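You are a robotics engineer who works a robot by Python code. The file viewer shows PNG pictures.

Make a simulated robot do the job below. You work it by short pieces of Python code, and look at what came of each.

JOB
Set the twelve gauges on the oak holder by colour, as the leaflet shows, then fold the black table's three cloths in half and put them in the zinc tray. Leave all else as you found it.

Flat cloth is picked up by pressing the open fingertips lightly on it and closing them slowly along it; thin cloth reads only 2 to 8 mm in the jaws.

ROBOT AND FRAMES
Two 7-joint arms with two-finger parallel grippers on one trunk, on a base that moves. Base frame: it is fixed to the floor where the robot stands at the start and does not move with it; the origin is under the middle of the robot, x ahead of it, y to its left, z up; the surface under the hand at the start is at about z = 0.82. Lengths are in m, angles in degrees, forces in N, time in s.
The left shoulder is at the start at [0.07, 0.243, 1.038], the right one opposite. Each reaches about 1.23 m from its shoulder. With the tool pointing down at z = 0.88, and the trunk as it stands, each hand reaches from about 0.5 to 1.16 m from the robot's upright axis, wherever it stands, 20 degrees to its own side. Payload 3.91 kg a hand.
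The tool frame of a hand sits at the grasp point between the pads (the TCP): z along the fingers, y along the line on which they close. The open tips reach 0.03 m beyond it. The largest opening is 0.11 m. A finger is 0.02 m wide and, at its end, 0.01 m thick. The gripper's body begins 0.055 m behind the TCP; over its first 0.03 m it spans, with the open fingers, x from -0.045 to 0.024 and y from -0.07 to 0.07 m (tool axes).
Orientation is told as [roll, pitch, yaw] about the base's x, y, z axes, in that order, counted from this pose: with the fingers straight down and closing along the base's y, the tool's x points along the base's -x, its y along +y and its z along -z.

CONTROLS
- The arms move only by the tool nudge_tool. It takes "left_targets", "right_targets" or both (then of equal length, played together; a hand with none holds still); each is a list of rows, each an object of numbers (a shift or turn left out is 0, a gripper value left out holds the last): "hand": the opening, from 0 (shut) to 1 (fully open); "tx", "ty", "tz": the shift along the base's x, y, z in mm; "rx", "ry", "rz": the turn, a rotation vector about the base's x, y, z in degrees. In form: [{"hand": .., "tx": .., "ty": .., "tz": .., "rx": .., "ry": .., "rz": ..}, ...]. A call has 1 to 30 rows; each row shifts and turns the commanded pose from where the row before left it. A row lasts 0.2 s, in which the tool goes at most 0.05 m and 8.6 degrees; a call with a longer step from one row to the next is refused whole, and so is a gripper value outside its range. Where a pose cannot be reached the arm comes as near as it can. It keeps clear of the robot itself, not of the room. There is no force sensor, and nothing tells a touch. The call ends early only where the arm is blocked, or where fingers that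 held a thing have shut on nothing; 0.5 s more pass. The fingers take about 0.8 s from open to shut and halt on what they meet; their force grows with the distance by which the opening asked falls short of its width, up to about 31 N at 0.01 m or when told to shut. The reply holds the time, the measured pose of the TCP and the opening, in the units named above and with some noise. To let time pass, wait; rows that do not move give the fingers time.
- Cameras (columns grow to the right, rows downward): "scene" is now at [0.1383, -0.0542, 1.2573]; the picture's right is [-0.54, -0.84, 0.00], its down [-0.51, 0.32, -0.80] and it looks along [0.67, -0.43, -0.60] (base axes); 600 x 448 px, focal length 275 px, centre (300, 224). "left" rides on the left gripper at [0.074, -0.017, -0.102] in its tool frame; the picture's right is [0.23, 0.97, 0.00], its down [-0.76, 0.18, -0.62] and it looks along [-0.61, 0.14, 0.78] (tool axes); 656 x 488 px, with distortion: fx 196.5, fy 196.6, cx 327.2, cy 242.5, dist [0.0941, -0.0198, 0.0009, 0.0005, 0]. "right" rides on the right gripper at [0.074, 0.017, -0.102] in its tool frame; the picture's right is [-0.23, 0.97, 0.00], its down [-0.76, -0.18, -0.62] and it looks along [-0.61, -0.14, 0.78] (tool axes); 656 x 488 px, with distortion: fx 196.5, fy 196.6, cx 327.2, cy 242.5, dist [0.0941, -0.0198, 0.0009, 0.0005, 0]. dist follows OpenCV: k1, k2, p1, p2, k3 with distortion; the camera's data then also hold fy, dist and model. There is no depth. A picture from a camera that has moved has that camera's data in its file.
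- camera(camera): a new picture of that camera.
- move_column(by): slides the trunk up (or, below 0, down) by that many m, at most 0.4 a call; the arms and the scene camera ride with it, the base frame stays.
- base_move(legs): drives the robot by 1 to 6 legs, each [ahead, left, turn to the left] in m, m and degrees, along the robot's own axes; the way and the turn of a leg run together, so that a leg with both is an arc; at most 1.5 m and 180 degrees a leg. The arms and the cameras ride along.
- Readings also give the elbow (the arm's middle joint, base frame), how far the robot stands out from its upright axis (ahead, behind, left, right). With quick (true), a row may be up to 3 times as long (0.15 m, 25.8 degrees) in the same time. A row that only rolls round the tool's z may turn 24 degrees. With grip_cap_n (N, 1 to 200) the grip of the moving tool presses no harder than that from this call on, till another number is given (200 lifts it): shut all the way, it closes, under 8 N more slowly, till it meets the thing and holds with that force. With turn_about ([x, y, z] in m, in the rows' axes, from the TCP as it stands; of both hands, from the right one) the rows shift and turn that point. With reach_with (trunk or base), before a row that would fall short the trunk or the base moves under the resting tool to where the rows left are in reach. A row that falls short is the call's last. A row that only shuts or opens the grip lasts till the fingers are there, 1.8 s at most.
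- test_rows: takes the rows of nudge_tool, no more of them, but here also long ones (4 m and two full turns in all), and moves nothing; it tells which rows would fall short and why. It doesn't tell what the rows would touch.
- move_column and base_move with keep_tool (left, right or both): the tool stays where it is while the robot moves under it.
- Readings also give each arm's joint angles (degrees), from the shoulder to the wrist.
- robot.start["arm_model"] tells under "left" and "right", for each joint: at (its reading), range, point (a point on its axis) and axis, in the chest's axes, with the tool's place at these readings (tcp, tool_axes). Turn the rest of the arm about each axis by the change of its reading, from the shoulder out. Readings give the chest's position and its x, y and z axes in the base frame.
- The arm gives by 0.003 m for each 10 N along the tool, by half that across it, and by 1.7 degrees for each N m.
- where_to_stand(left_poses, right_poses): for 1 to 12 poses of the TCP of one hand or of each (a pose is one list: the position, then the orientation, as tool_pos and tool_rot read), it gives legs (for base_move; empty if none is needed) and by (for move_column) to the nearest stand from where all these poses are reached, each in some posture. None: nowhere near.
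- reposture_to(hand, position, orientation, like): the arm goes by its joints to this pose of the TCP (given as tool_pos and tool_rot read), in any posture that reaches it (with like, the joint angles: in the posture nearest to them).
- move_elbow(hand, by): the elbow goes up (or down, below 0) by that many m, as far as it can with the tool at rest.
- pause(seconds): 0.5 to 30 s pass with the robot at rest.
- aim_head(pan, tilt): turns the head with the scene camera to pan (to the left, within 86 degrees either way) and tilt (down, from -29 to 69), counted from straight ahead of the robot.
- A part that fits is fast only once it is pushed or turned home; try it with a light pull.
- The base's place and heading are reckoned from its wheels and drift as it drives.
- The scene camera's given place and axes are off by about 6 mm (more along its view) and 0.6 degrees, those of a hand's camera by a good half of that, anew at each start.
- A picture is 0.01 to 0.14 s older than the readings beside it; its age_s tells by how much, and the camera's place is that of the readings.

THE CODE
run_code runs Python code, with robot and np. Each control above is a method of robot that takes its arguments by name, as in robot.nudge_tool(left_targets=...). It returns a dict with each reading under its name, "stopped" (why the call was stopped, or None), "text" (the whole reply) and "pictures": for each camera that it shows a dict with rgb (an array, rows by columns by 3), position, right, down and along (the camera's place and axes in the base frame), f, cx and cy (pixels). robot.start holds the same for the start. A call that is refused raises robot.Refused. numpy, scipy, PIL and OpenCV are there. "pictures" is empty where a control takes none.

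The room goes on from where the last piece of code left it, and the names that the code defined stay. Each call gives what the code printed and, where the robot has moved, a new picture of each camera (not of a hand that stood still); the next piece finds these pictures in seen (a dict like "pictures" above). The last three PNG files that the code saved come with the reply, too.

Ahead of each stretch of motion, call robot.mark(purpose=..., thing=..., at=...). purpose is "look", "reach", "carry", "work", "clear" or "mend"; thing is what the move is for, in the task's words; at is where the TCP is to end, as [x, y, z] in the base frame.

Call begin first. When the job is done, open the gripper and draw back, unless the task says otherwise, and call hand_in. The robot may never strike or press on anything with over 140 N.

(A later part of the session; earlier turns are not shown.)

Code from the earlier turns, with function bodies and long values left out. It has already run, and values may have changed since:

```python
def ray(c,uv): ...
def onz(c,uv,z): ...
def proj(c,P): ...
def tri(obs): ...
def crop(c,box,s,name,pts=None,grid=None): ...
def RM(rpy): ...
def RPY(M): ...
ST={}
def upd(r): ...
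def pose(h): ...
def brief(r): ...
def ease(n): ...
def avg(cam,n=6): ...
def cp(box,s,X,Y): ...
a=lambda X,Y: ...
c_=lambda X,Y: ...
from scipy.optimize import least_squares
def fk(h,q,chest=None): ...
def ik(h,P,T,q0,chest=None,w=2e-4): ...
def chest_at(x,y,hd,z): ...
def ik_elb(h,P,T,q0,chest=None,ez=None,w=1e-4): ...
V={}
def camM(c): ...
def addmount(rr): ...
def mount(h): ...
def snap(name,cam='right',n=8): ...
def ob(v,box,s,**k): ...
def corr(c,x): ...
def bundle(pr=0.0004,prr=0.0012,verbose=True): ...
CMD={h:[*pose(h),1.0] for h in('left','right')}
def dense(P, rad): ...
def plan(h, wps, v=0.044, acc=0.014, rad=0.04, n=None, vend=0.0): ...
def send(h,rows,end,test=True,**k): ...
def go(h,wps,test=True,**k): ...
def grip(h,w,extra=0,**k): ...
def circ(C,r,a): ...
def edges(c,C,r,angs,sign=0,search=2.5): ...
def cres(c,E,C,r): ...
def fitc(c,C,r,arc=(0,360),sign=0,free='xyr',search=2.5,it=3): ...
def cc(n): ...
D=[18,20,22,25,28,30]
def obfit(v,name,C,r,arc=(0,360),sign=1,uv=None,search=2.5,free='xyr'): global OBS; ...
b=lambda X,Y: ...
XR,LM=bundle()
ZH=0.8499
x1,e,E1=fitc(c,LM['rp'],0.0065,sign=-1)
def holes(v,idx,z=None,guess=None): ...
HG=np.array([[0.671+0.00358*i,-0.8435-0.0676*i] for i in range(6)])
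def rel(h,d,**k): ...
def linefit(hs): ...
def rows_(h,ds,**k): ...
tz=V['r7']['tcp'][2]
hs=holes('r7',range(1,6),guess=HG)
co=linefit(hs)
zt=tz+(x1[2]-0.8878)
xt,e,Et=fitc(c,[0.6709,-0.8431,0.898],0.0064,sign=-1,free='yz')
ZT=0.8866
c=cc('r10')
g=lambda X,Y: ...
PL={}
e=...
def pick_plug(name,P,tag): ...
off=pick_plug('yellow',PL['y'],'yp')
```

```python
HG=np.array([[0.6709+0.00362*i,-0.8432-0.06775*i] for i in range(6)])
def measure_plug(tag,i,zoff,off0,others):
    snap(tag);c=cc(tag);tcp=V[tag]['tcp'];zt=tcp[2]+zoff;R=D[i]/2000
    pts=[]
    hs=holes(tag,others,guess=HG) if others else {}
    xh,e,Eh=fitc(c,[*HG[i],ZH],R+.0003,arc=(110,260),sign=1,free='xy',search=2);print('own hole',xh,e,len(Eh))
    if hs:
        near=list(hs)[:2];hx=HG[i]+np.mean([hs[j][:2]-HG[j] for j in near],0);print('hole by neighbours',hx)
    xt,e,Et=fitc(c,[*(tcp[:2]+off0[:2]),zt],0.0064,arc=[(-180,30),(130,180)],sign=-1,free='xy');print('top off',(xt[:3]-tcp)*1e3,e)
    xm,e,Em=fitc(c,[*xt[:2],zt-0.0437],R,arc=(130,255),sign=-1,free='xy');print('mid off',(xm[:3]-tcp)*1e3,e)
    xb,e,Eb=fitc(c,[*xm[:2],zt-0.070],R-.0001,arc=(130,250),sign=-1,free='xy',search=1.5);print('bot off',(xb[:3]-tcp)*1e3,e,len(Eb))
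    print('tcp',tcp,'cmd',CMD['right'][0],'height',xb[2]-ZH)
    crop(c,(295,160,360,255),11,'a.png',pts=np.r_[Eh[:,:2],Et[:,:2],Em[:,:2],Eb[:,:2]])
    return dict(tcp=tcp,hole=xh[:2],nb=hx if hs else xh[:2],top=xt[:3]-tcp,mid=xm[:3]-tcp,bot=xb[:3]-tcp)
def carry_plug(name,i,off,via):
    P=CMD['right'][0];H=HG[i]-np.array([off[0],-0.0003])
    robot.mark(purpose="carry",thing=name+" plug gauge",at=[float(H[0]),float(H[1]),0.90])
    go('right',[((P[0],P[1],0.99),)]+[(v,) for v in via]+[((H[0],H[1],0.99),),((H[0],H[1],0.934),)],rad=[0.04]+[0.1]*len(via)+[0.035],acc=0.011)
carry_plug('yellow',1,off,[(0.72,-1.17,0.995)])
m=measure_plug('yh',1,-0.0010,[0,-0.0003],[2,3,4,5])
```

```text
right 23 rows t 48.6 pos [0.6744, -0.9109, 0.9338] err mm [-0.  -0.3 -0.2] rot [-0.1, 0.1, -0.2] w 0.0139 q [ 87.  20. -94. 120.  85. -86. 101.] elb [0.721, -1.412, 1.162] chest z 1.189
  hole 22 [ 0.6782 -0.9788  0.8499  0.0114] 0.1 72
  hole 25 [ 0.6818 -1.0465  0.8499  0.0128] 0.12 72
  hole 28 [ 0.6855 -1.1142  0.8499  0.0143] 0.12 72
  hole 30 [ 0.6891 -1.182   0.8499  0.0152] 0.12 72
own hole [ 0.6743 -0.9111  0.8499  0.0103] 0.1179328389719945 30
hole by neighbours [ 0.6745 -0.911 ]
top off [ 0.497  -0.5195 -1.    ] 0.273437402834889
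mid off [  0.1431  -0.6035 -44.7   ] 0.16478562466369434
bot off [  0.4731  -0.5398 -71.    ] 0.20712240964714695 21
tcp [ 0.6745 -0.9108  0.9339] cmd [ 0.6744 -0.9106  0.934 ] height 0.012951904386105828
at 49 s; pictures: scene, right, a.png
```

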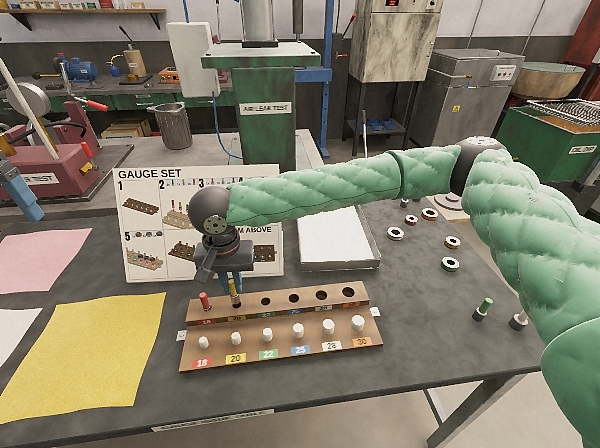

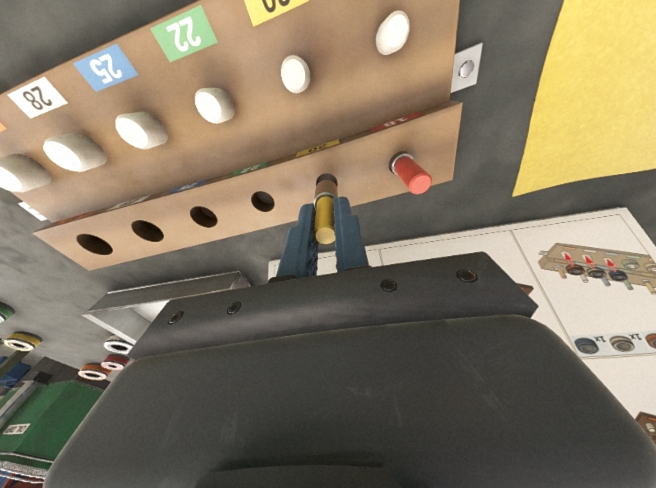

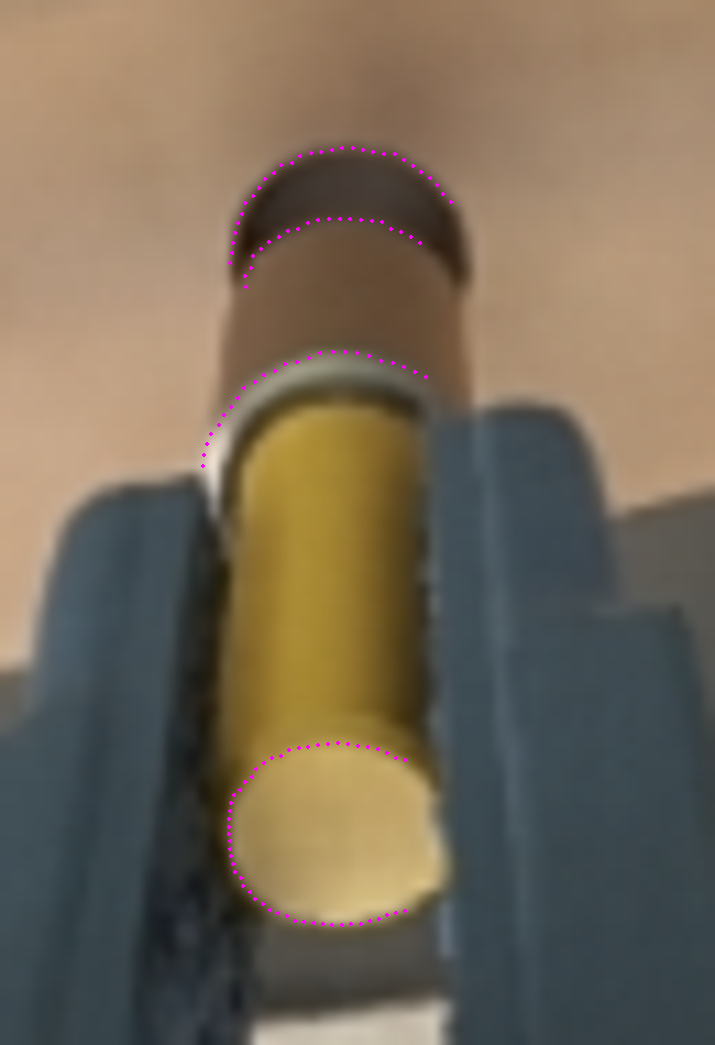

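```python
def enter_plug(tag,i,m,zoff,target=None):
    T=(m['hole']+m['nb'])/2-(m['top'][:2]+m['bot'][:2])/2 if target is None else np.array(target)
    zc=ZH+0.070-zoff   # TCP z at which the foot touches the mouth
    d=(T-CMD['right'][0][:2])*1e3;h=(CMD['right'][0][2]-zc)*1e3;print('corr',d,'h',h)
    rows_('right',[(d[0]*.5,d[1]*.5,-(h-4)*.45),(d[0]*.5,d[1]*.5,-(h-4)*.55),(0,0,-2.5),(0,0,-2),(0,0,-2),(0,0,-2)])
    snap(tag);c=cc(tag);tcp=V[tag]['tcp']
    xt,e,Et=fitc(c,tcp+m['top'],0.0064,arc=[(-180,30),(130,180)],sign=-1,free='xy');slip=(xt[:3]-tcp-m['top'])*1e3
    ez=(tcp[2]-CMD['right'][0][2])*1e3
    print('slip',slip,'z err',ez,'rot',RPY(V[tag]['T']))
    crop(c,(295,160,360,255),7,'b.png',pts=Et[:,:2])
    return np.linalg.norm(slip)<0.45 and ez<1.0
def seat_plug(name,tag,i,m,zoff):
    zs=0.8993-zoff
    rel('right',(0,0,(zs-CMD['right'][0][2])*1e3),v=0.008,acc=0.005)
    P=CMD['right'][0]
    robot.mark(purpose="clear",thing=name+" plug gauge",at=[float(P[0]),float(P[1]),0.97])
    grip('right',0.04);snap(tag);c=cc(tag)
    xt,e,Et=fitc(c,[*HG[i],0.899],0.0065,sign=-1,free='yz');print('top after release',xt,e)
    return abs(xt[2]-0.899)<0.003
def to_plug(name,P,via,tag):
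    Q=CMD['right'][0]
    robot.mark(purpose="reach",thing=name+" plug gauge",at=[float(P[0]),float(P[1]),0.888])
    go('right',[((Q[0],Q[1],0.975),)]+[(v,) for v in via]+[((P[0],P[1],0.975),),((P[0],P[1],0.935),)],rad=[0.035]+[0.1]*len(via)+[0.03])
    snap(tag);c=cc(tag)
    x,e,E=fitc(c,[P[0],P[1],ZT],0.0066,sign=-1,search=4);print(name,x,e,len(E))
    crop(c,(270,140,380,240),6,'c.png',pts=E[:,:2])
    return x[:3]
if enter_plug('yi',1,m,-0.001) and seat_plug('yellow','ys',1,m,-0.001):
    PL['g']=to_plug('green',LM['gp'],[(0.67,-1.3,0.98)],'gh0')
```

```text
corr [-0.5119  0.1291] h 13.100000000000112
right 6 rows t 50.1 pos [0.6743, -0.9103, 0.9178] err mm [0.4 0.2 1.4] rot [-0.1, 0.0, -0.2] w 0.0139 q [ 86.  20. -95. 119.  83. -86. 101.] elb [0.72, -1.41, 1.152] chest z 1.1891
slip [ 0.0236 -0.0102  0.    ] z err 1.281794621251664 rot [-0.1013 -0.0403 -0.1888]
at 50 s; pictures: scene, right, b.png
```

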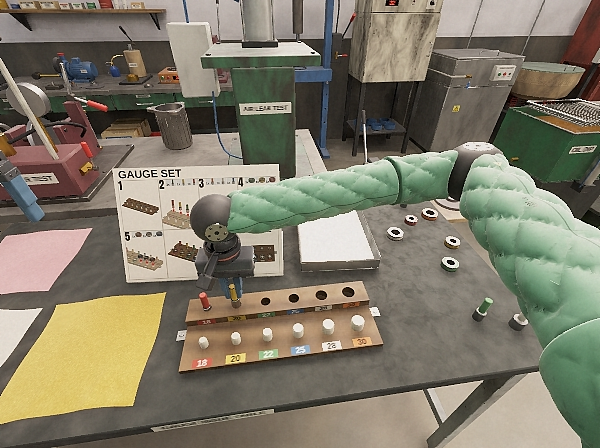

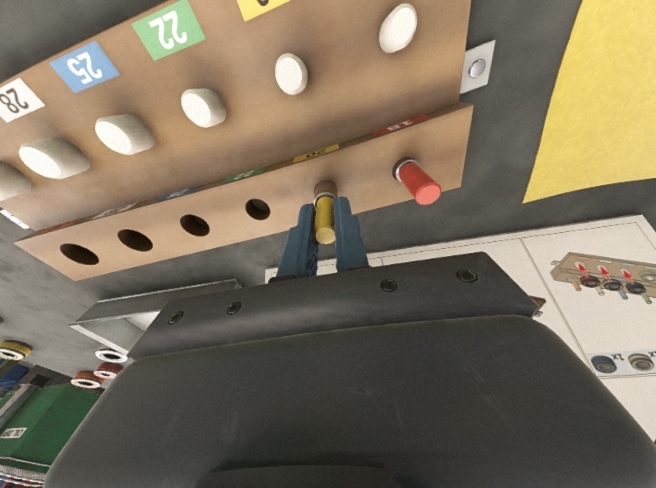

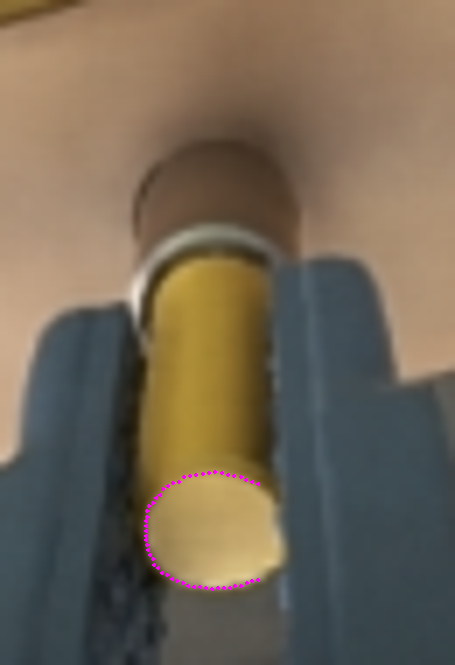

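```python
def camshift(tag,idx):
    # rigid shift of the scene needed to explain the holes (dx,dy,dz)
    c=cc(tag);Es={i:fitc(c,[*HG[i],ZH],D[i]/2000+.0003,sign=1,search=3) for i in idx}
    f=lambda x:np.concatenate([proj(c,np.r_[HG[i],ZH]+x)-proj(c,Es[i][0][:3]) for i in idx])
    s=least_squares(f,np.zeros(3),x_scale=1e-3);return s.x*1e3
for t in('r5','r6','r7','r8','r9','yh','yi'): print(t,camshift(t,[2,3,4,5]),V[t]['tcp'])
crop(V['yi'],(305,170,345,215),18,'a.png');crop(V['r7'],(305,170,345,215),18,'b.png')
```

```text
r5 [ 0.1604 -0.2298  0.1295] [ 0.6669 -0.8425  0.9441]
r6 [-0.2011  0.2113  0.5677] [ 0.6687 -0.8434  0.9257]
r7 [-0.0499  0.1767 -0.0341] [ 0.6696 -0.8428  0.9171]
r8 [-0.3176  0.3532  0.2367] [ 0.6698 -0.8426  0.9   ]
r9 [-0.2389  0.1609  0.2095] [ 0.6698 -0.8426  0.8995]
yh [ 0.0736 -0.1351 -0.0933] [ 0.6745 -0.9108  0.9339]
yi [ 0.0334 -0.0714 -0.0214] [ 0.6743 -0.9102  0.9177]
at 50 s; pictures: a.png, b.png
```

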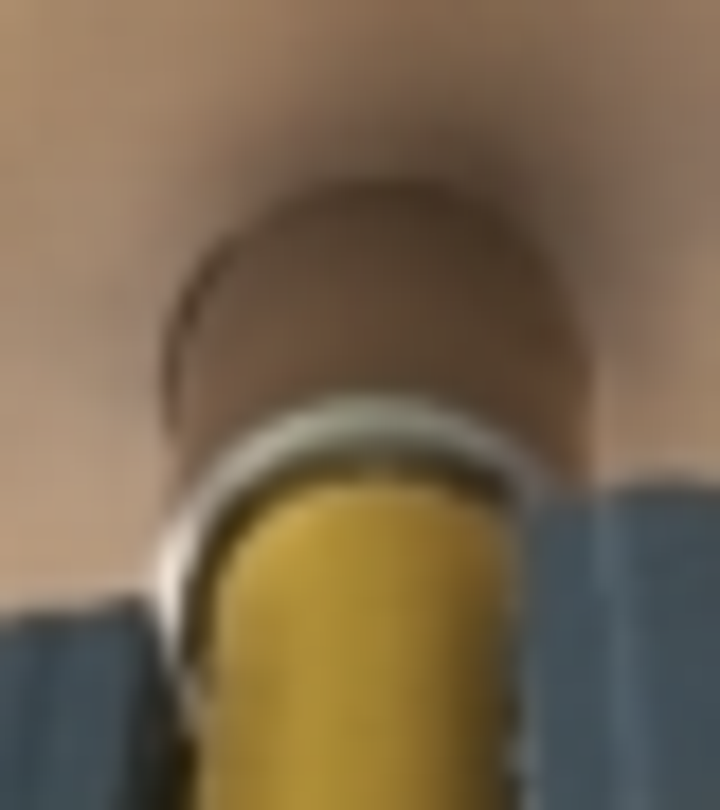

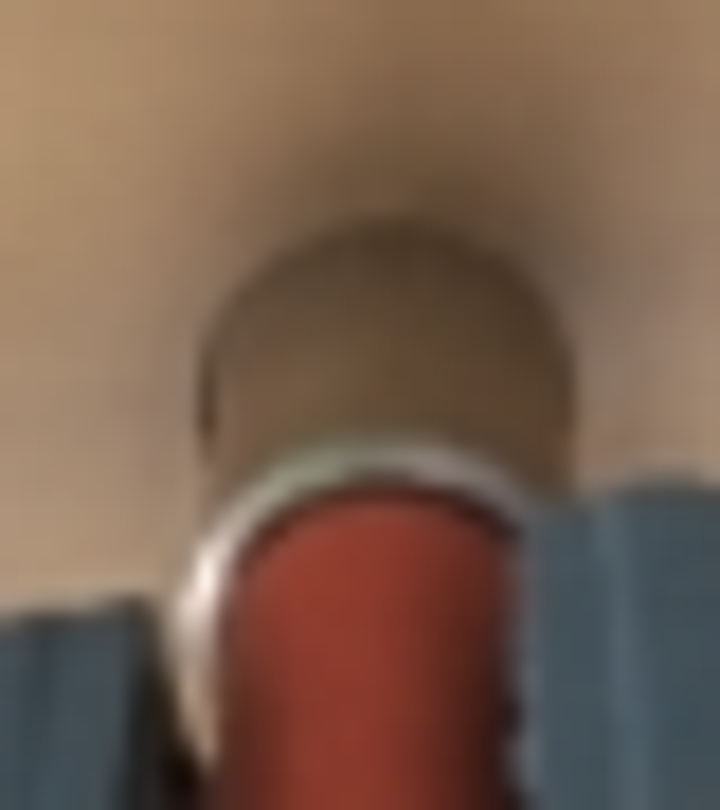

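```python
def seat_plug(name,tag,i,m,zoff):
    zs=0.8991-zoff
    rel('right',(0,-0.2,(zs-CMD['right'][0][2])*1e3),v=0.008,acc=0.005)
    P=CMD['right'][0]
    assert ST['right_tool_pos'][2]-zs<0.0025
    robot.mark(purpose="clear",thing=name+" plug gauge",at=[float(P[0]),float(P[1]),0.97])
    grip('right',0.04);snap(tag);c=cc(tag)
    xt,e,Et=fitc(c,[*HG[i],0.899],0.0065,sign=-1,free='yz');print('top after release',xt,e)
    crop(c,(295,160,360,255),6,'b.png',pts=Et[:,:2])
    return abs(xt[2]-0.899)<0.003
if seat_plug('yellow','ys',1,m,-0.001):
    PL['g']=to_plug('green',LM['gp'],[(0.67,-1.3,0.98)],'gh0')
```

```text
right 4 rows t 51.2 pos [0.6743, -0.9112, 0.9] err mm [ 0.4 -0.5 -0.1] rot [-0.1, -0.1, -0.2] w 0.0139 q [ 85.  20. -96. 119.  82. -85. 101.] elb [0.719, -1.411, 1.1421] chest z 1.189
right 1 rows t 51.8 pos [0.6729, -0.9112, 0.8996] err mm [-1.  -0.5 -0.5] rot [-0.2, -0.1, -0.2] w 0.0398 q [ 85.  20. -96. 119.  82. -85. 101.] elb [0.719, -1.41, 1.141] chest z 1.189
top after release [ 0.6745 -0.9116  0.8997  0.0065] 0.33674439799324446
right 19 rows t 56.7 pos [0.6125, -1.4821, 0.9345] err mm [-0.2  0.4 -0.5] rot [-0.1, -0.1, -0.2] w 0.0398 q [ 83.  91. -92. 135.  84. -84.  46.] elb [0.231, -1.808, 1.184] chest z 1.1878
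green [ 0.613  -1.4826  0.8866  0.0067] 0.33791426064966146 72
at 57 s; pictures: scene, right, b.png, c.png
```

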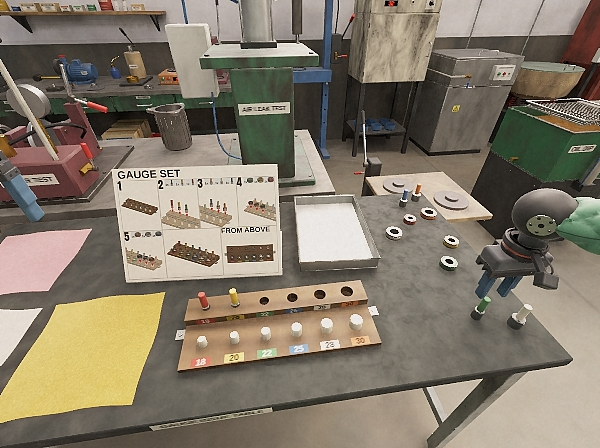

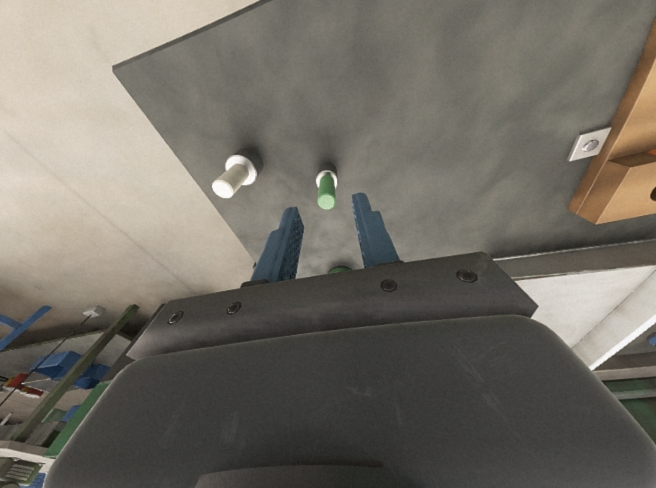

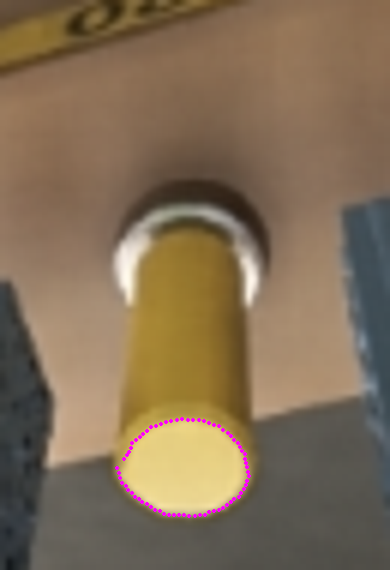

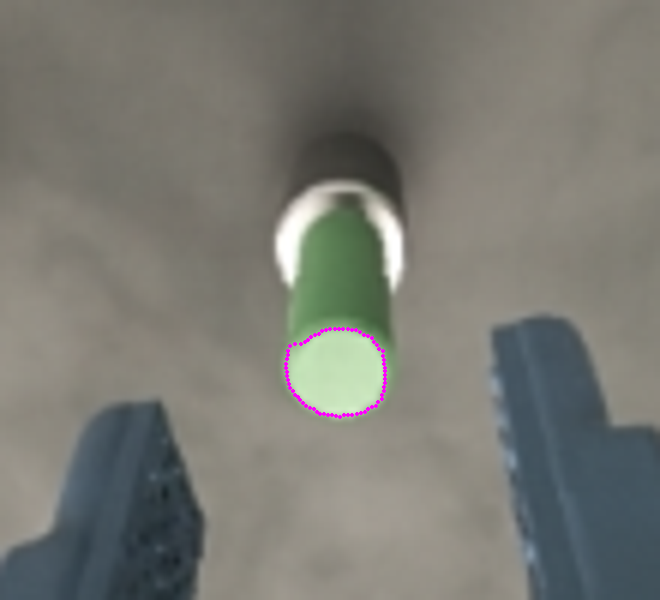

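```python
c=cc('gh0');x,e,E=fitc(c,LM['wp'],0.007,sign=-1,search=3);print('white',x,e);PL['w']=x[:3]
off=pick_plug('green',PL['g'],'gp')
zoff=ZT-(V['gpa']['tcp'][2]+V['gpb']['tcp'][2])/2
carry_plug('green',2,off,[(0.68,-1.3,0.995)])
m=measure_plug('gh',2,zoff,[off[0],-0.0004],[3,4,5]);print(zoff)
```

```text
white [ 0.5851 -1.5586  0.8864  0.0076] 0.20721010379869423
right 4 rows t 57.8 pos [0.6123, -1.4822, 0.8873] err mm [-0.2  0.1 -0.7] rot [-0.1, 0.0, -0.2] w 0.0398 q [ 79.  90. -94. 134.  79. -79.  46.] elb [0.24, -1.808, 1.18] chest z 1.1878
top [ 0.6129 -1.4823  0.8866  0.0064] 0.1418589457152971 offset [ 0.653  -0.1657 -0.7709]
right 1 rows t 58.6 pos [0.6122, -1.4823, 0.8871] err mm [-0.3 -0.  -0.9] rot [-0.1, 0.0, -0.2] w 0.0144 q [ 79.  90. -94. 134.  79. -79.  46.] elb [0.24, -1.808, 1.179] chest z 1.1878
right 19 rows t 63.6 pos [0.6776, -0.9788, 0.9332] err mm [ 0.1 -0.4 -0.8] rot [-0.2, 0.0, -0.2] w 0.0142 q [ 87.  28. -94. 124.  84. -87.  98.] elb [0.696, -1.481, 1.16] chest z 1.1859
  hole 25 [ 0.6818 -1.0468  0.8499  0.0129] 0.11 72
  hole 28 [ 0.6855 -1.1147  0.8499  0.0143] 0.1 72
  hole 30 [ 0.6891 -1.1825  0.8499  0.0153] 0.11 72
own hole [ 0.678  -0.9792  0.8499  0.0113] 0.2524408521911123 30
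hole by neighbours [ 0.6782 -0.9791]
top off [ 1.24   -0.5262 -0.6427] 0.18081720237045806
mid off [  0.9773  -0.5473 -44.3427] 0.1355826066484104
bot off [  1.1985  -0.4742 -70.6427] 0.18783686735303484 15
tcp [ 0.6777 -0.9787  0.9333] cmd [ 0.6775 -0.9784  0.934 ] height 0.012771602224377898
-0.0006427384346419096
at 64 s; pictures: scene, right, a.png
```

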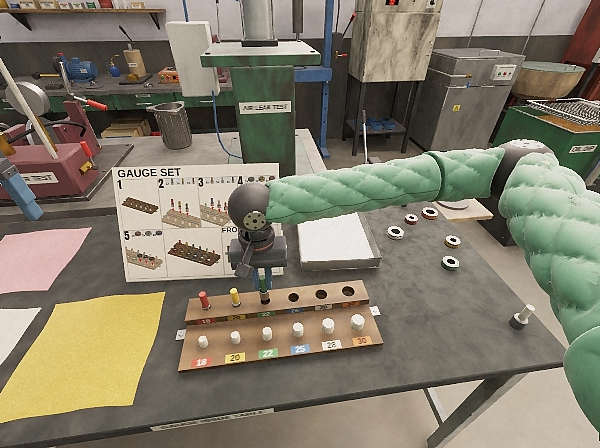

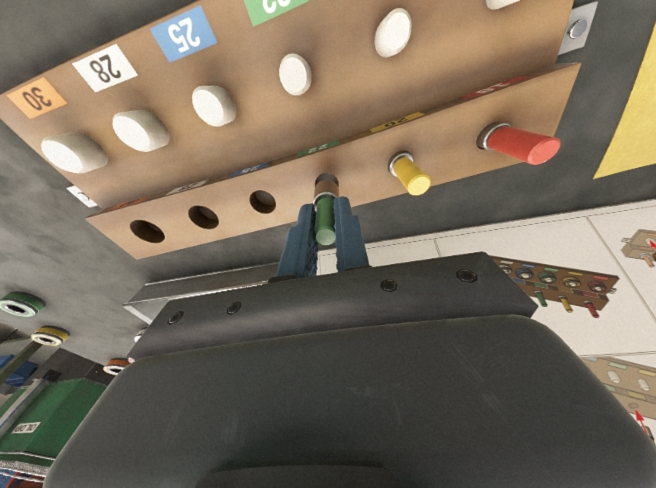

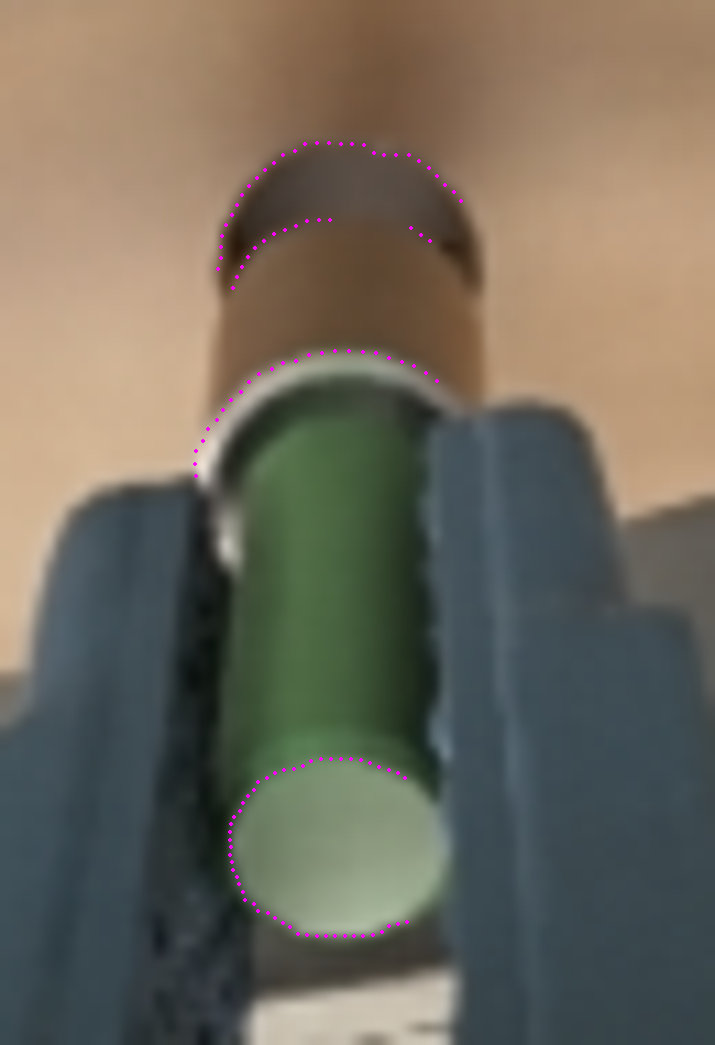

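```python
def enter_plug(tag,i,m,zoff,others,target=None):
    T=(m['hole']+m['nb'])/2-(m['top'][:2]+m['bot'][:2])/2+np.array([0.0001,-0.00015]) if target is None else np.array(target)
    zc=ZH+0.070-zoff
    d=(T-CMD['right'][0][:2])*1e3;h=(CMD['right'][0][2]-zc)*1e3;print('corr',d,'h',h)
    rows_('right',[(d[0]*.5,d[1]*.5,-(h-4)*.45),(d[0]*.5,d[1]*.5,-(h-4)*.55),(0,0,-2.5),(0,0,-2),(0,0,-2.5),(0,0,-2.5)])
    snap(tag);c=cc(tag);tcp=V[tag]['tcp']
    xt,e,Et=fitc(c,tcp+m['top'],0.0064,arc=[(-180,30),(130,180)],sign=-1,free='xy');slip=(xt[:3]-tcp-m['top'])*1e3
    depth=(zc-tcp[2])*1e3;cs=camshift(tag,others) if len(others)>1 else np.zeros(3)
    print('slip',slip,'depth',depth,'camshift',cs,'rot',RPY(V[tag]['T']))
    crop(c,(295,160,360,255),7,'a.png',pts=Et[:,:2])
    return np.linalg.norm(slip)<0.5 and depth+cs[2]>3.0
def fetch_plug(name,P,via,tag):
    Q=CMD['right'][0];T=np.array([P[0]-0.0003,P[1]+0.0003,0.888])
    robot.mark(purpose="reach",thing=name+" plug gauge",at=[float(T[0]),float(T[1]),0.888])
    go('right',[((Q[0],Q[1],0.975),)]+[(v,) for v in via]+[((T[0],T[1],0.975),),(T,)],rad=[0.035]+[0.1]*len(via)+[0.04],acc=0.011)
    snap(tag+'a');c=cc(tag+'a')
    x,e,E=fitc(c,P,0.0064,sign=-1,search=3);off=x[:3]-V[tag+'a']['tcp'];print('top',x,e,'offset',off*1e3)
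    crop(c,(285,160,370,255),6,'c.png',pts=E[:,:2])
    assert abs(off[0])<0.003 and abs(off[1])<0.0025
    grip('right',0);snap(tag+'b')
    return off,ZT-(V[tag+'a']['tcp'][2]+V[tag+'b']['tcp'][2])/2
for n in 'bo':
    x,e,E=fitc(cc('ypa'),PL[n],0.007,sign=-1,search=3);print(n,x,e,PL[n])
if enter_plug('gi',2,m,zoff,[3,4,5]) and seat_plug('green','gs',2,m,zoff):
    off,zoff=fetch_plug('blue',PL['b'],[(0.71,-1.17,0.985)],'bp')
```

```text
b [ 1.0833 -1.4818  0.8866  0.0075] 0.17294969773897537 [ 1.0844 -1.4826  0.8866]
o [ 1.1177 -1.5446  0.8866  0.0067] 0.3782803973673625 [ 1.1191 -1.5463  0.8866]
corr [-0.4993 -0.4085] h 13.457261565358202
right 6 rows t 65.1 pos [0.6771, -0.9786, 0.914] err mm [ 0.1  0.2 -1. ] rot [-0.1, -0.1, -0.2] w 0.0142 q [ 86.  28. -95. 124.  82. -86.  98.] elb [0.696, -1.48, 1.148] chest z 1.1859
slip [ 0.0152 -0.0088  0.    ] depth 6.374155022201844 camshift [-0.0448 -0.2225 -0.2926] rot [-0.1531 -0.1728 -0.1898]
right 4 rows t 66.3 pos [0.6772, -0.9793, 0.8991] err mm [ 0.2 -0.3 -0.6] rot [-0.1, -0.1, -0.2] w 0.0142 q [ 85.  28. -97. 124.  81. -85.  98.] elb [0.695, -1.48, 1.144] chest z 1.1866
right 1 rows t 66.8 pos [0.6764, -0.9793, 0.8987] err mm [-0.6 -0.3 -1. ] rot [-0.2, -0.1, -0.2] w 0.0403 q [ 85.  28. -97. 124.  81. -85.  98.] elb [0.696, -1.48, 1.143] chest z 1.1867
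top after release [ 0.6781 -0.9794  0.8995  0.0065] 0.2712309752587489
right 23 rows t 71.7 pos [1.0838, -1.4829, 0.8867] err mm [-0.3 -0.6 -1.3] rot [-0.1, 0.0, -0.2] w 0.0403 q [ 85.  47. -93.  67.  89. -82.  22.] elb [0.6, -1.63, 1.15] chest z 1.1889
top [ 1.0844 -1.4821  0.8866  0.0064] 0.17095103869087594 offset [ 0.5972  0.6742 -0.0576]
right 1 rows t 72.9 pos [1.0838, -1.4828, 0.8869] err mm [-0.3 -0.5 -1.1] rot [-0.3, 0.0, -0.2] w 0.0134 q [ 85.  47. -93.  67.  89. -82.  22.] elb [0.6, -1.629, 1.151] chest z 1.1889
at 73 s; pictures: scene, right, a.png, b.png, c.png
```

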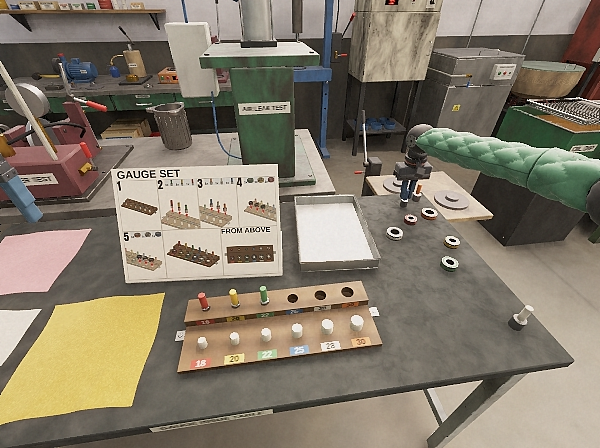

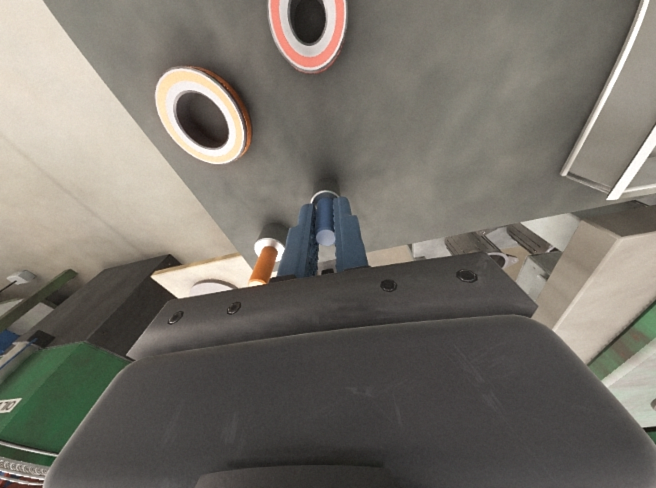

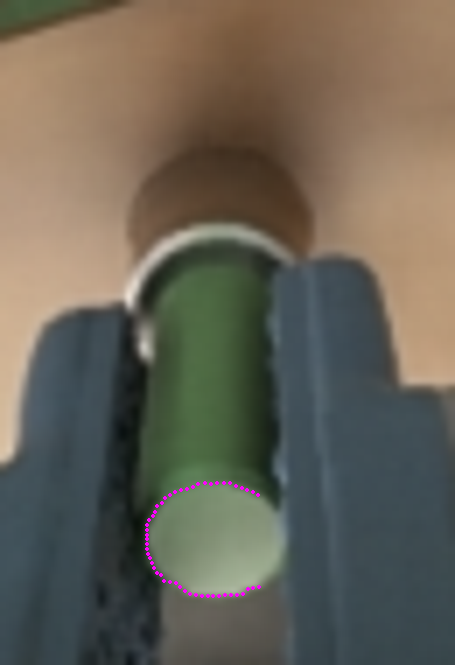

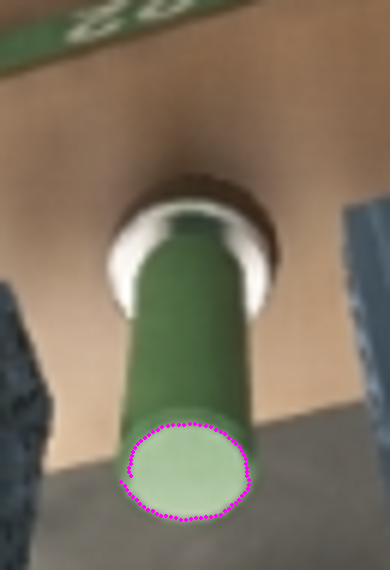

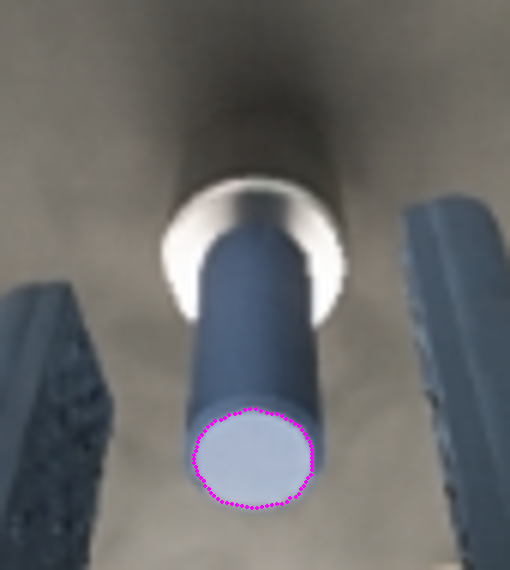

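```python
off[0]+=0.0004
carry_plug('blue',3,off,[(0.76,-1.2,0.995)])
m=measure_plug('bh',3,zoff,[off[0],-0.0004],[4,5]);print(zoff)
```

```text
right 21 rows t 77.7 pos [0.68, -1.0451, 0.9331] err mm [-0.8  1.  -0.9] rot [-0.2, 0.0, -0.2] w 0.0134 q [ 88.  36. -95. 128.  84. -86.  94.] elb [0.663, -1.547, 1.165] chest z 1.1864
  hole 28 [ 0.6852 -1.1149  0.8499  0.0143] 0.12 72
  hole 30 [ 0.6888 -1.1826  0.8499  0.0153] 0.1 72
own hole [ 0.6813 -1.0471  0.8499  0.0128] 0.20711581238868226 30
hole by neighbours [ 0.6816 -1.0472]
top off [ 1.4361 -0.4073 -0.1791] 0.20728491320291467
mid off [  0.8663  -0.8063 -43.8791] 0.13543220518036891
bot off [  0.6254  -0.5875 -70.1791] 0.37290643061749823 18
tcp [ 0.6798 -1.0451  0.933 ] cmd [ 0.6808 -1.0461  0.934 ] height 0.012931643633341872
-0.00017905654712002672
at 78 s; pictures: scene, right, a.png
```

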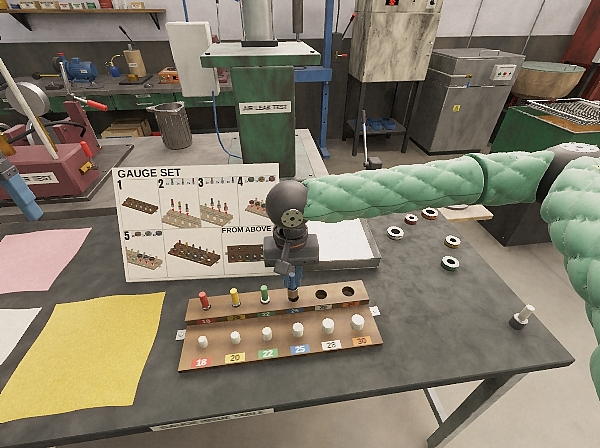

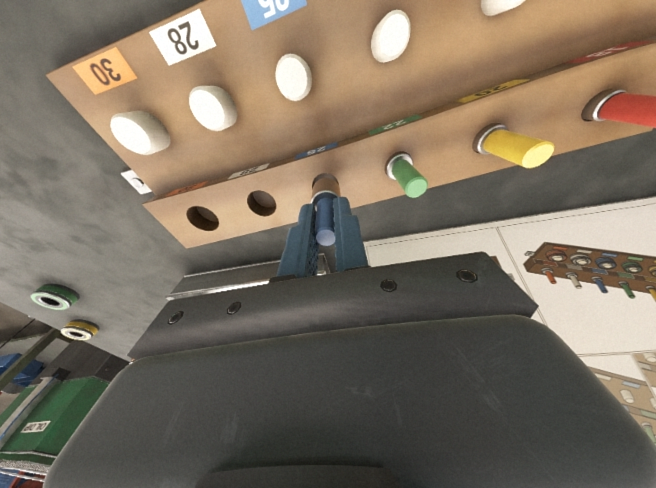

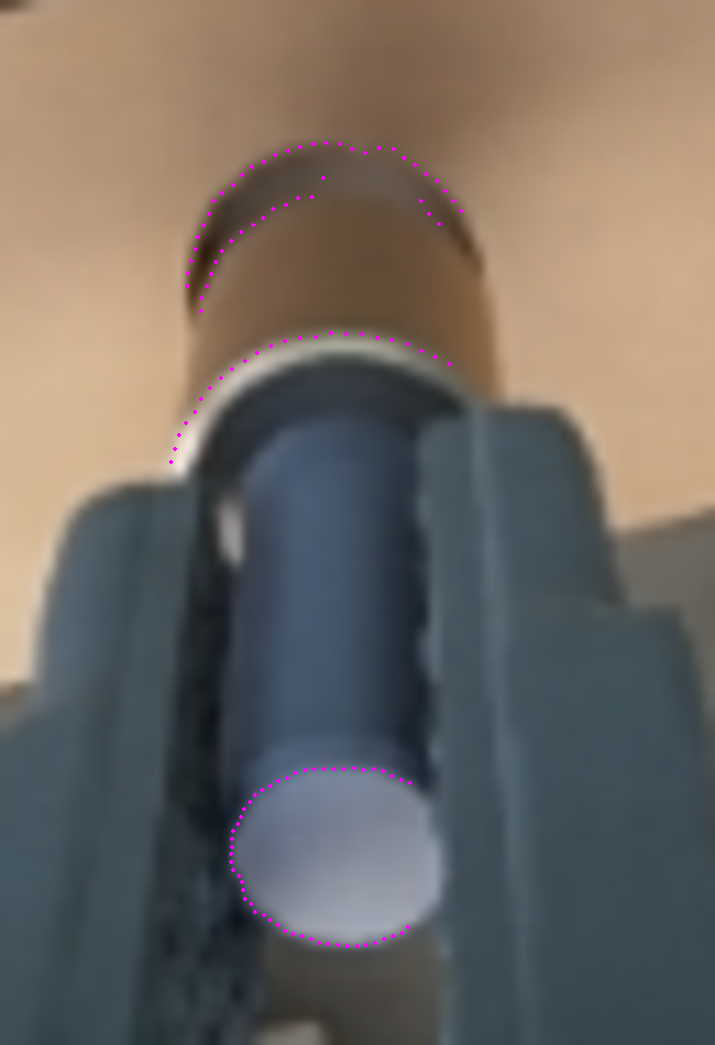

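```python
def enter2(T,zc,deep=5.5):
    # lower to 2.5 mm above the mouth, trim by the reading, then enter
    d=(T-CMD['right'][0][:2])*1e3;h=(CMD['right'][0][2]-zc)*1e3;print('corr',d,'h',h)
    rows_('right',[(d[0]*.6,d[1]*.6,-(h-3)*.35),(d[0]*.4,d[1]*.4,-(h-3)*.4),(0,0,-(h-3)*.25)])
    e=(T-np.array(ST['right_tool_pos'][:2]))*1e3;print('left over',e)
    e=np.where(np.abs(e)>0.25,e*0.7,0);s=(3+deep)/4
    rows_('right',[(e[0],e[1],-s*.6),(0,0,-s),(0,0,-s*1.2),(0,0,-s*1.2)])
def enter_plug(tag,i,m,zoff,others,target=None):
    T=(m['hole']+m['nb'])/2-(m['top'][:2]*.3+m['bot'][:2]*.7)+np.array([0.0001,-0.00015]) if target is None else np.array(target)
    zc=ZH+0.070-zoff
    enter2(T,zc)
    snap(tag);c=cc(tag);tcp=V[tag]['tcp']
    xt,e,Et=fitc(c,tcp+m['top'],0.0064,arc=[(-180,30),(130,180)],sign=-1,free='xy');slip=(xt[:3]-tcp-m['top'])*1e3
    depth=(zc-tcp[2])*1e3;cs=camshift(tag,others) if len(others)>1 else np.zeros(3)
    print('slip',slip,'depth',depth,'camshift',cs,'rot',RPY(V[tag]['T']))
    crop(c,(295,160,360,255),7,'a.png',pts=Et[:,:2])
    return np.linalg.norm(slip)<0.5 and depth+cs[2]>3.0
if enter_plug('bi',3,m,zoff,[4,5]) and seat_plug('blue','bs',3,m,zoff):
    off,zoff=fetch_plug('white',PL['w'],[(0.67,-1.33,0.98)],'wp')
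```

```text
corr [-0.0879 -0.5949] h 13.920943452880085
right 3 rows t 78.8 pos [0.68, -1.0459, 0.9219] err mm [-0.7  0.8 -1.2] rot [-0.2, 0.0, -0.2] w 0.0134 q [ 87.  36. -96. 128.  83. -86.  93.] elb [0.662, -1.547, 1.159] chest z 1.1864
left over [ 0.6749 -0.8449]
right 4 rows t 79.8 pos [0.6812, -1.0461, 0.9133] err mm [ 0.1  1.2 -1.3] rot [-0.2, -0.1, -0.2] w 0.0134 q [ 86.  36. -96. 128.  82. -86.  93.] elb [0.662, -1.547, 1.154] chest z 1.1864
slip [ 0.0006 -0.0114  0.    ] depth 6.7547116666186735 camshift [-0.1366 -0.5557 -0.2409] rot [-0.2677 -0.1121 -0.1942]
right 4 rows t 81.0 pos [0.6811, -1.0464, 0.8987] err mm [-0.   1.1 -0.6] rot [-0.2, -0.2, -0.2] w 0.0134 q [ 85.  36. -97. 127.  80. -85.  93.] elb [0.661, -1.546, 1.145] chest z 1.1865
right 1 rows t 81.8 pos [0.6809, -1.0466, 0.8982] err mm [-0.2  0.9 -1.1] rot [-0.2, 0.2, -0.2] w 0.0406 q [ 85.  36. -97. 127.  81. -85.  93.] elb [0.661, -1.547, 1.144] chest z 1.1864
top after release [ 0.6818 -1.0471  0.8991  0.0065] 0.1691099925274262
right 19 rows t 86.6 pos [0.5844, -1.5584, 0.8876] err mm [-0.4 -0.1 -0.4] rot [0.1, 0.2, -0.1] w 0.0406 q [ 84.  99. -99. 132.  80. -78.  35.] elb [0.16, -1.808, 1.188] chest z 1.1889
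top [ 0.5862 -1.5587  0.8864  0.0067] 0.4410356308599836 offset [ 1.9339 -0.3743 -1.2759]
right 1 rows t 87.4 pos [0.5851, -1.5583, 0.887] err mm [ 0.3  0.  -1. ] rot [0.1, 0.2, -0.1] w 0.0134 q [ 84.  99. -99. 132.  80. -78.  35.] elb [0.16, -1.808, 1.188] chest z 1.1889
at 87 s; pictures: scene, right, a.png, b.png, c.png
```

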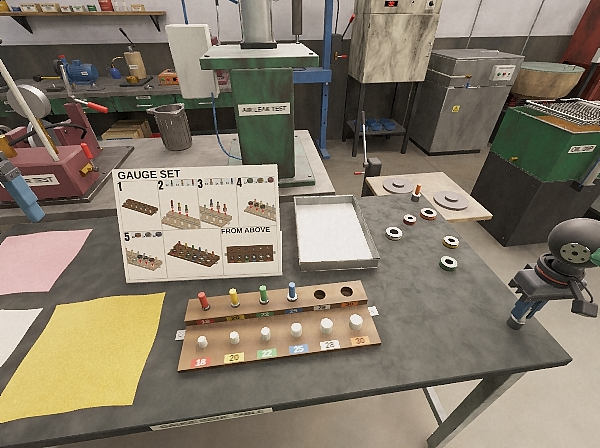

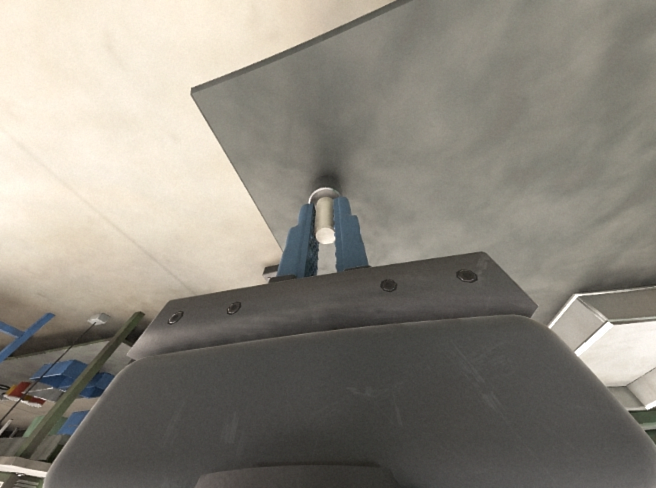

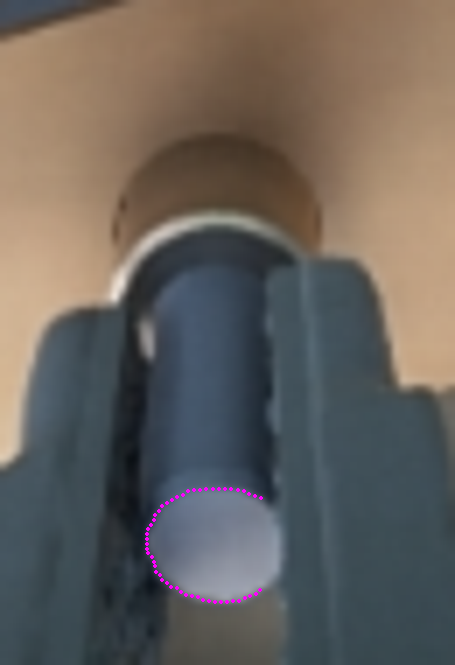

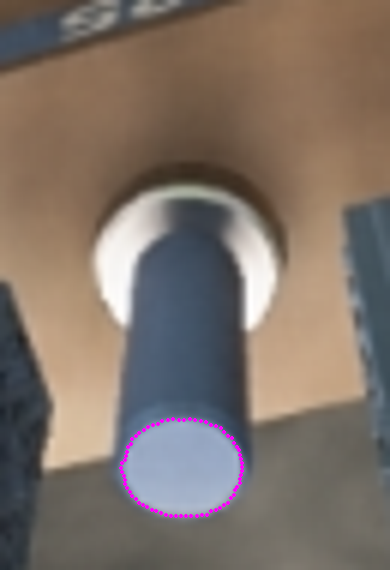

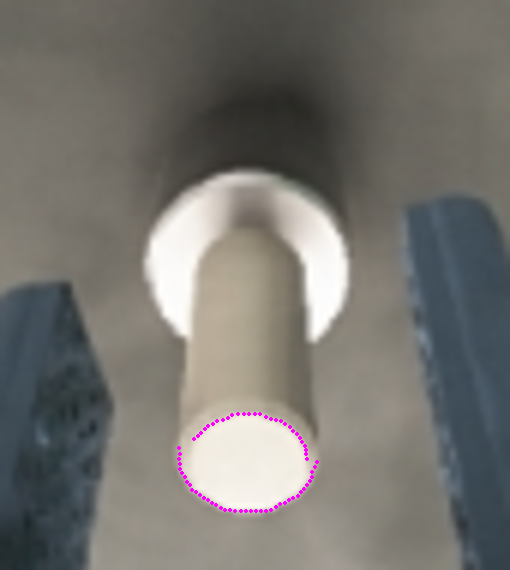

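```python
off[0]=0.0012
carry_plug('white',4,off,[(0.67,-1.36,0.995)])
m=measure_plug('wh',4,zoff,[off[0],-0.0004],[5]);print(zoff)
```

```text
right 18 rows t 92.0 pos [0.6836, -1.1133, 0.9331] err mm [-0.6  0.6 -0.9] rot [0.0, 0.2, -0.1] w 0.0134 q [ 87.  44. -95. 130.  84. -86.  88.] elb [0.617, -1.611, 1.166] chest z 1.1877
  hole 30 [ 0.689  -1.183   0.8499  0.0153] 0.1 72
own hole [ 0.685  -1.115   0.8499  0.0143] 0.2753349467389379 24
hole by neighbours [ 0.6854 -1.1152]
top off [ 0.4977 -0.4719 -0.7888] 0.3097534221630298
mid off [  0.2363  -0.6751 -44.4888] 0.16127745089872836
bot off [  0.4613  -0.6996 -70.7888] 0.1760174930867613 16
tcp [ 0.6836 -1.1133  0.9332] cmd [ 0.6842 -1.1139  0.934 ] height 0.012481190434805334
-0.0007888326579582605
at 92 s; pictures: scene, right, a.png
```

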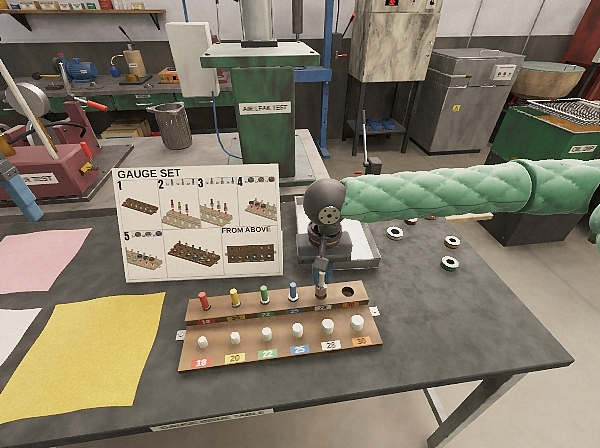

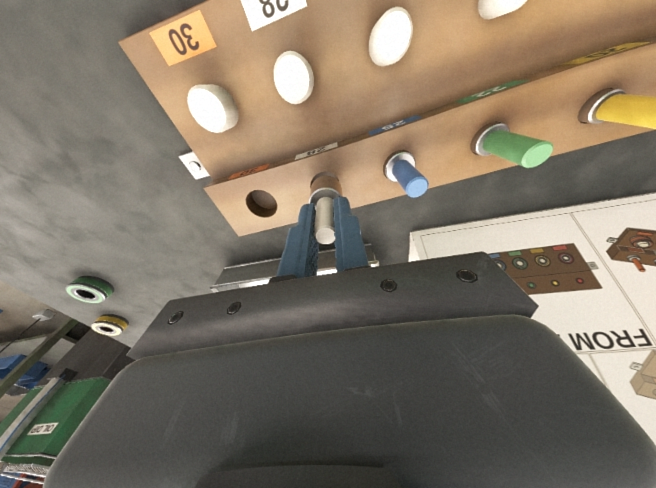

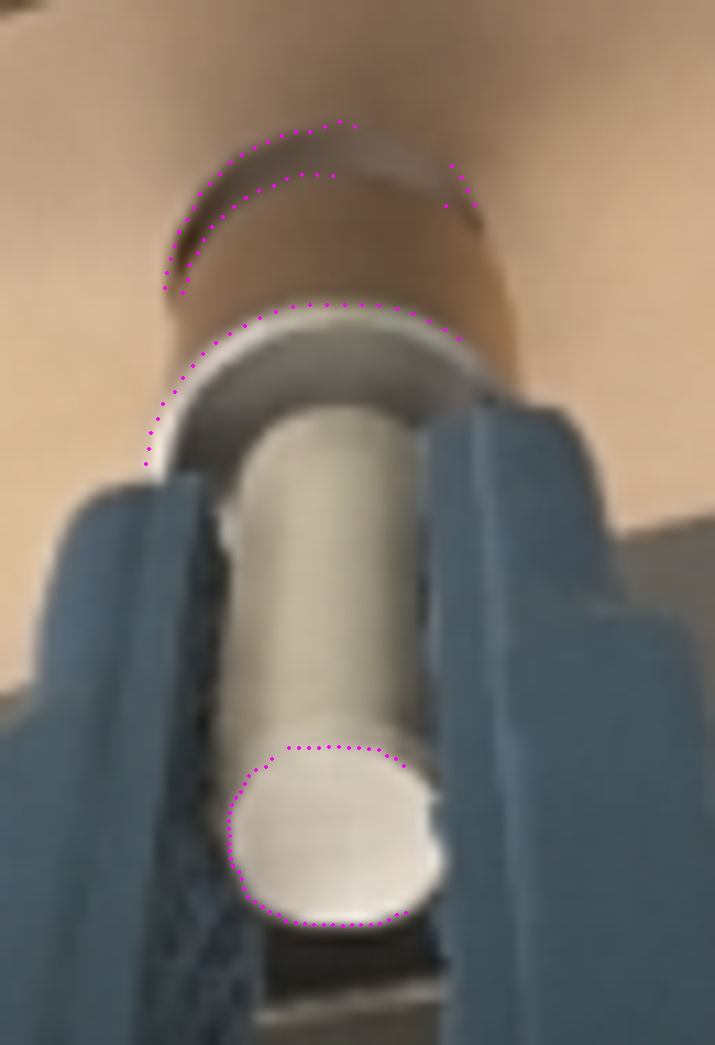

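```python
def enter2(T,zc,deep=5.5):
    d=(T-np.array(ST['right_tool_pos'][:2]))*1e3*0.9;h=(ST['right_tool_pos'][2]-zc)*1e3;print('corr',d,'h',h)
    rows_('right',[(d[0]*.6,d[1]*.6,-(h-3)*.35),(d[0]*.4,d[1]*.4,-(h-3)*.4),(0,0,-(h-3)*.25)])
    e=(T-np.array(ST['right_tool_pos'][:2]))*1e3;print('left over',e)
    e=np.where(np.abs(e)>0.25,e*0.7,0);s=((ST['right_tool_pos'][2]-zc)*1e3+deep)/4
    rows_('right',[(e[0],e[1],-s*.6),(0,0,-s),(0,0,-s*1.2),(0,0,-s*1.2)])
x,e,E=fitc(cc('bpa'),PL['o'],0.007,sign=-1,search=3,arc=(110,250),free='xy');print('orange',x,e)
if enter_plug('wi',4,m,zoff,[5]) and seat_plug('white','ws',4,m,zoff):
    off,zoff=fetch_plug('orange',np.array([1.1187,-1.5455,ZT]),[(0.76,-1.22,0.985)],'op')
```

```text
orange [ 1.1242 -1.5441  0.8866  0.007 ] 0.6225041730652923
corr [ 1.098  -1.2209] h 12.41116734204184
right 3 rows t 92.9 pos [0.6857, -1.115, 0.9233] err mm [ 0.4  0.1 -1.3] rot [0.0, 0.2, -0.1] w 0.0134 q [ 87.  44. -96. 130.  83. -85.  87.] elb [0.616, -1.612, 1.161] chest z 1.1877
left over [-0.88    0.3434]
right 4 rows t 94.0 pos [0.6851, -1.1149, 0.9177] err mm [ 0.4 -0.   1.2] rot [0.0, 0.0, -0.2] w 0.0134 q [ 86.  44. -96. 130.  82. -85.  87.] elb [0.616, -1.612, 1.157] chest z 1.1878
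slip [-0.0223 -0.0087  0.    ] depth 2.982777235572609 camshift [0. 0. 0.] rot [ 0.019 -0.009 -0.165]
at 94 s; pictures: scene, right, a.png
```

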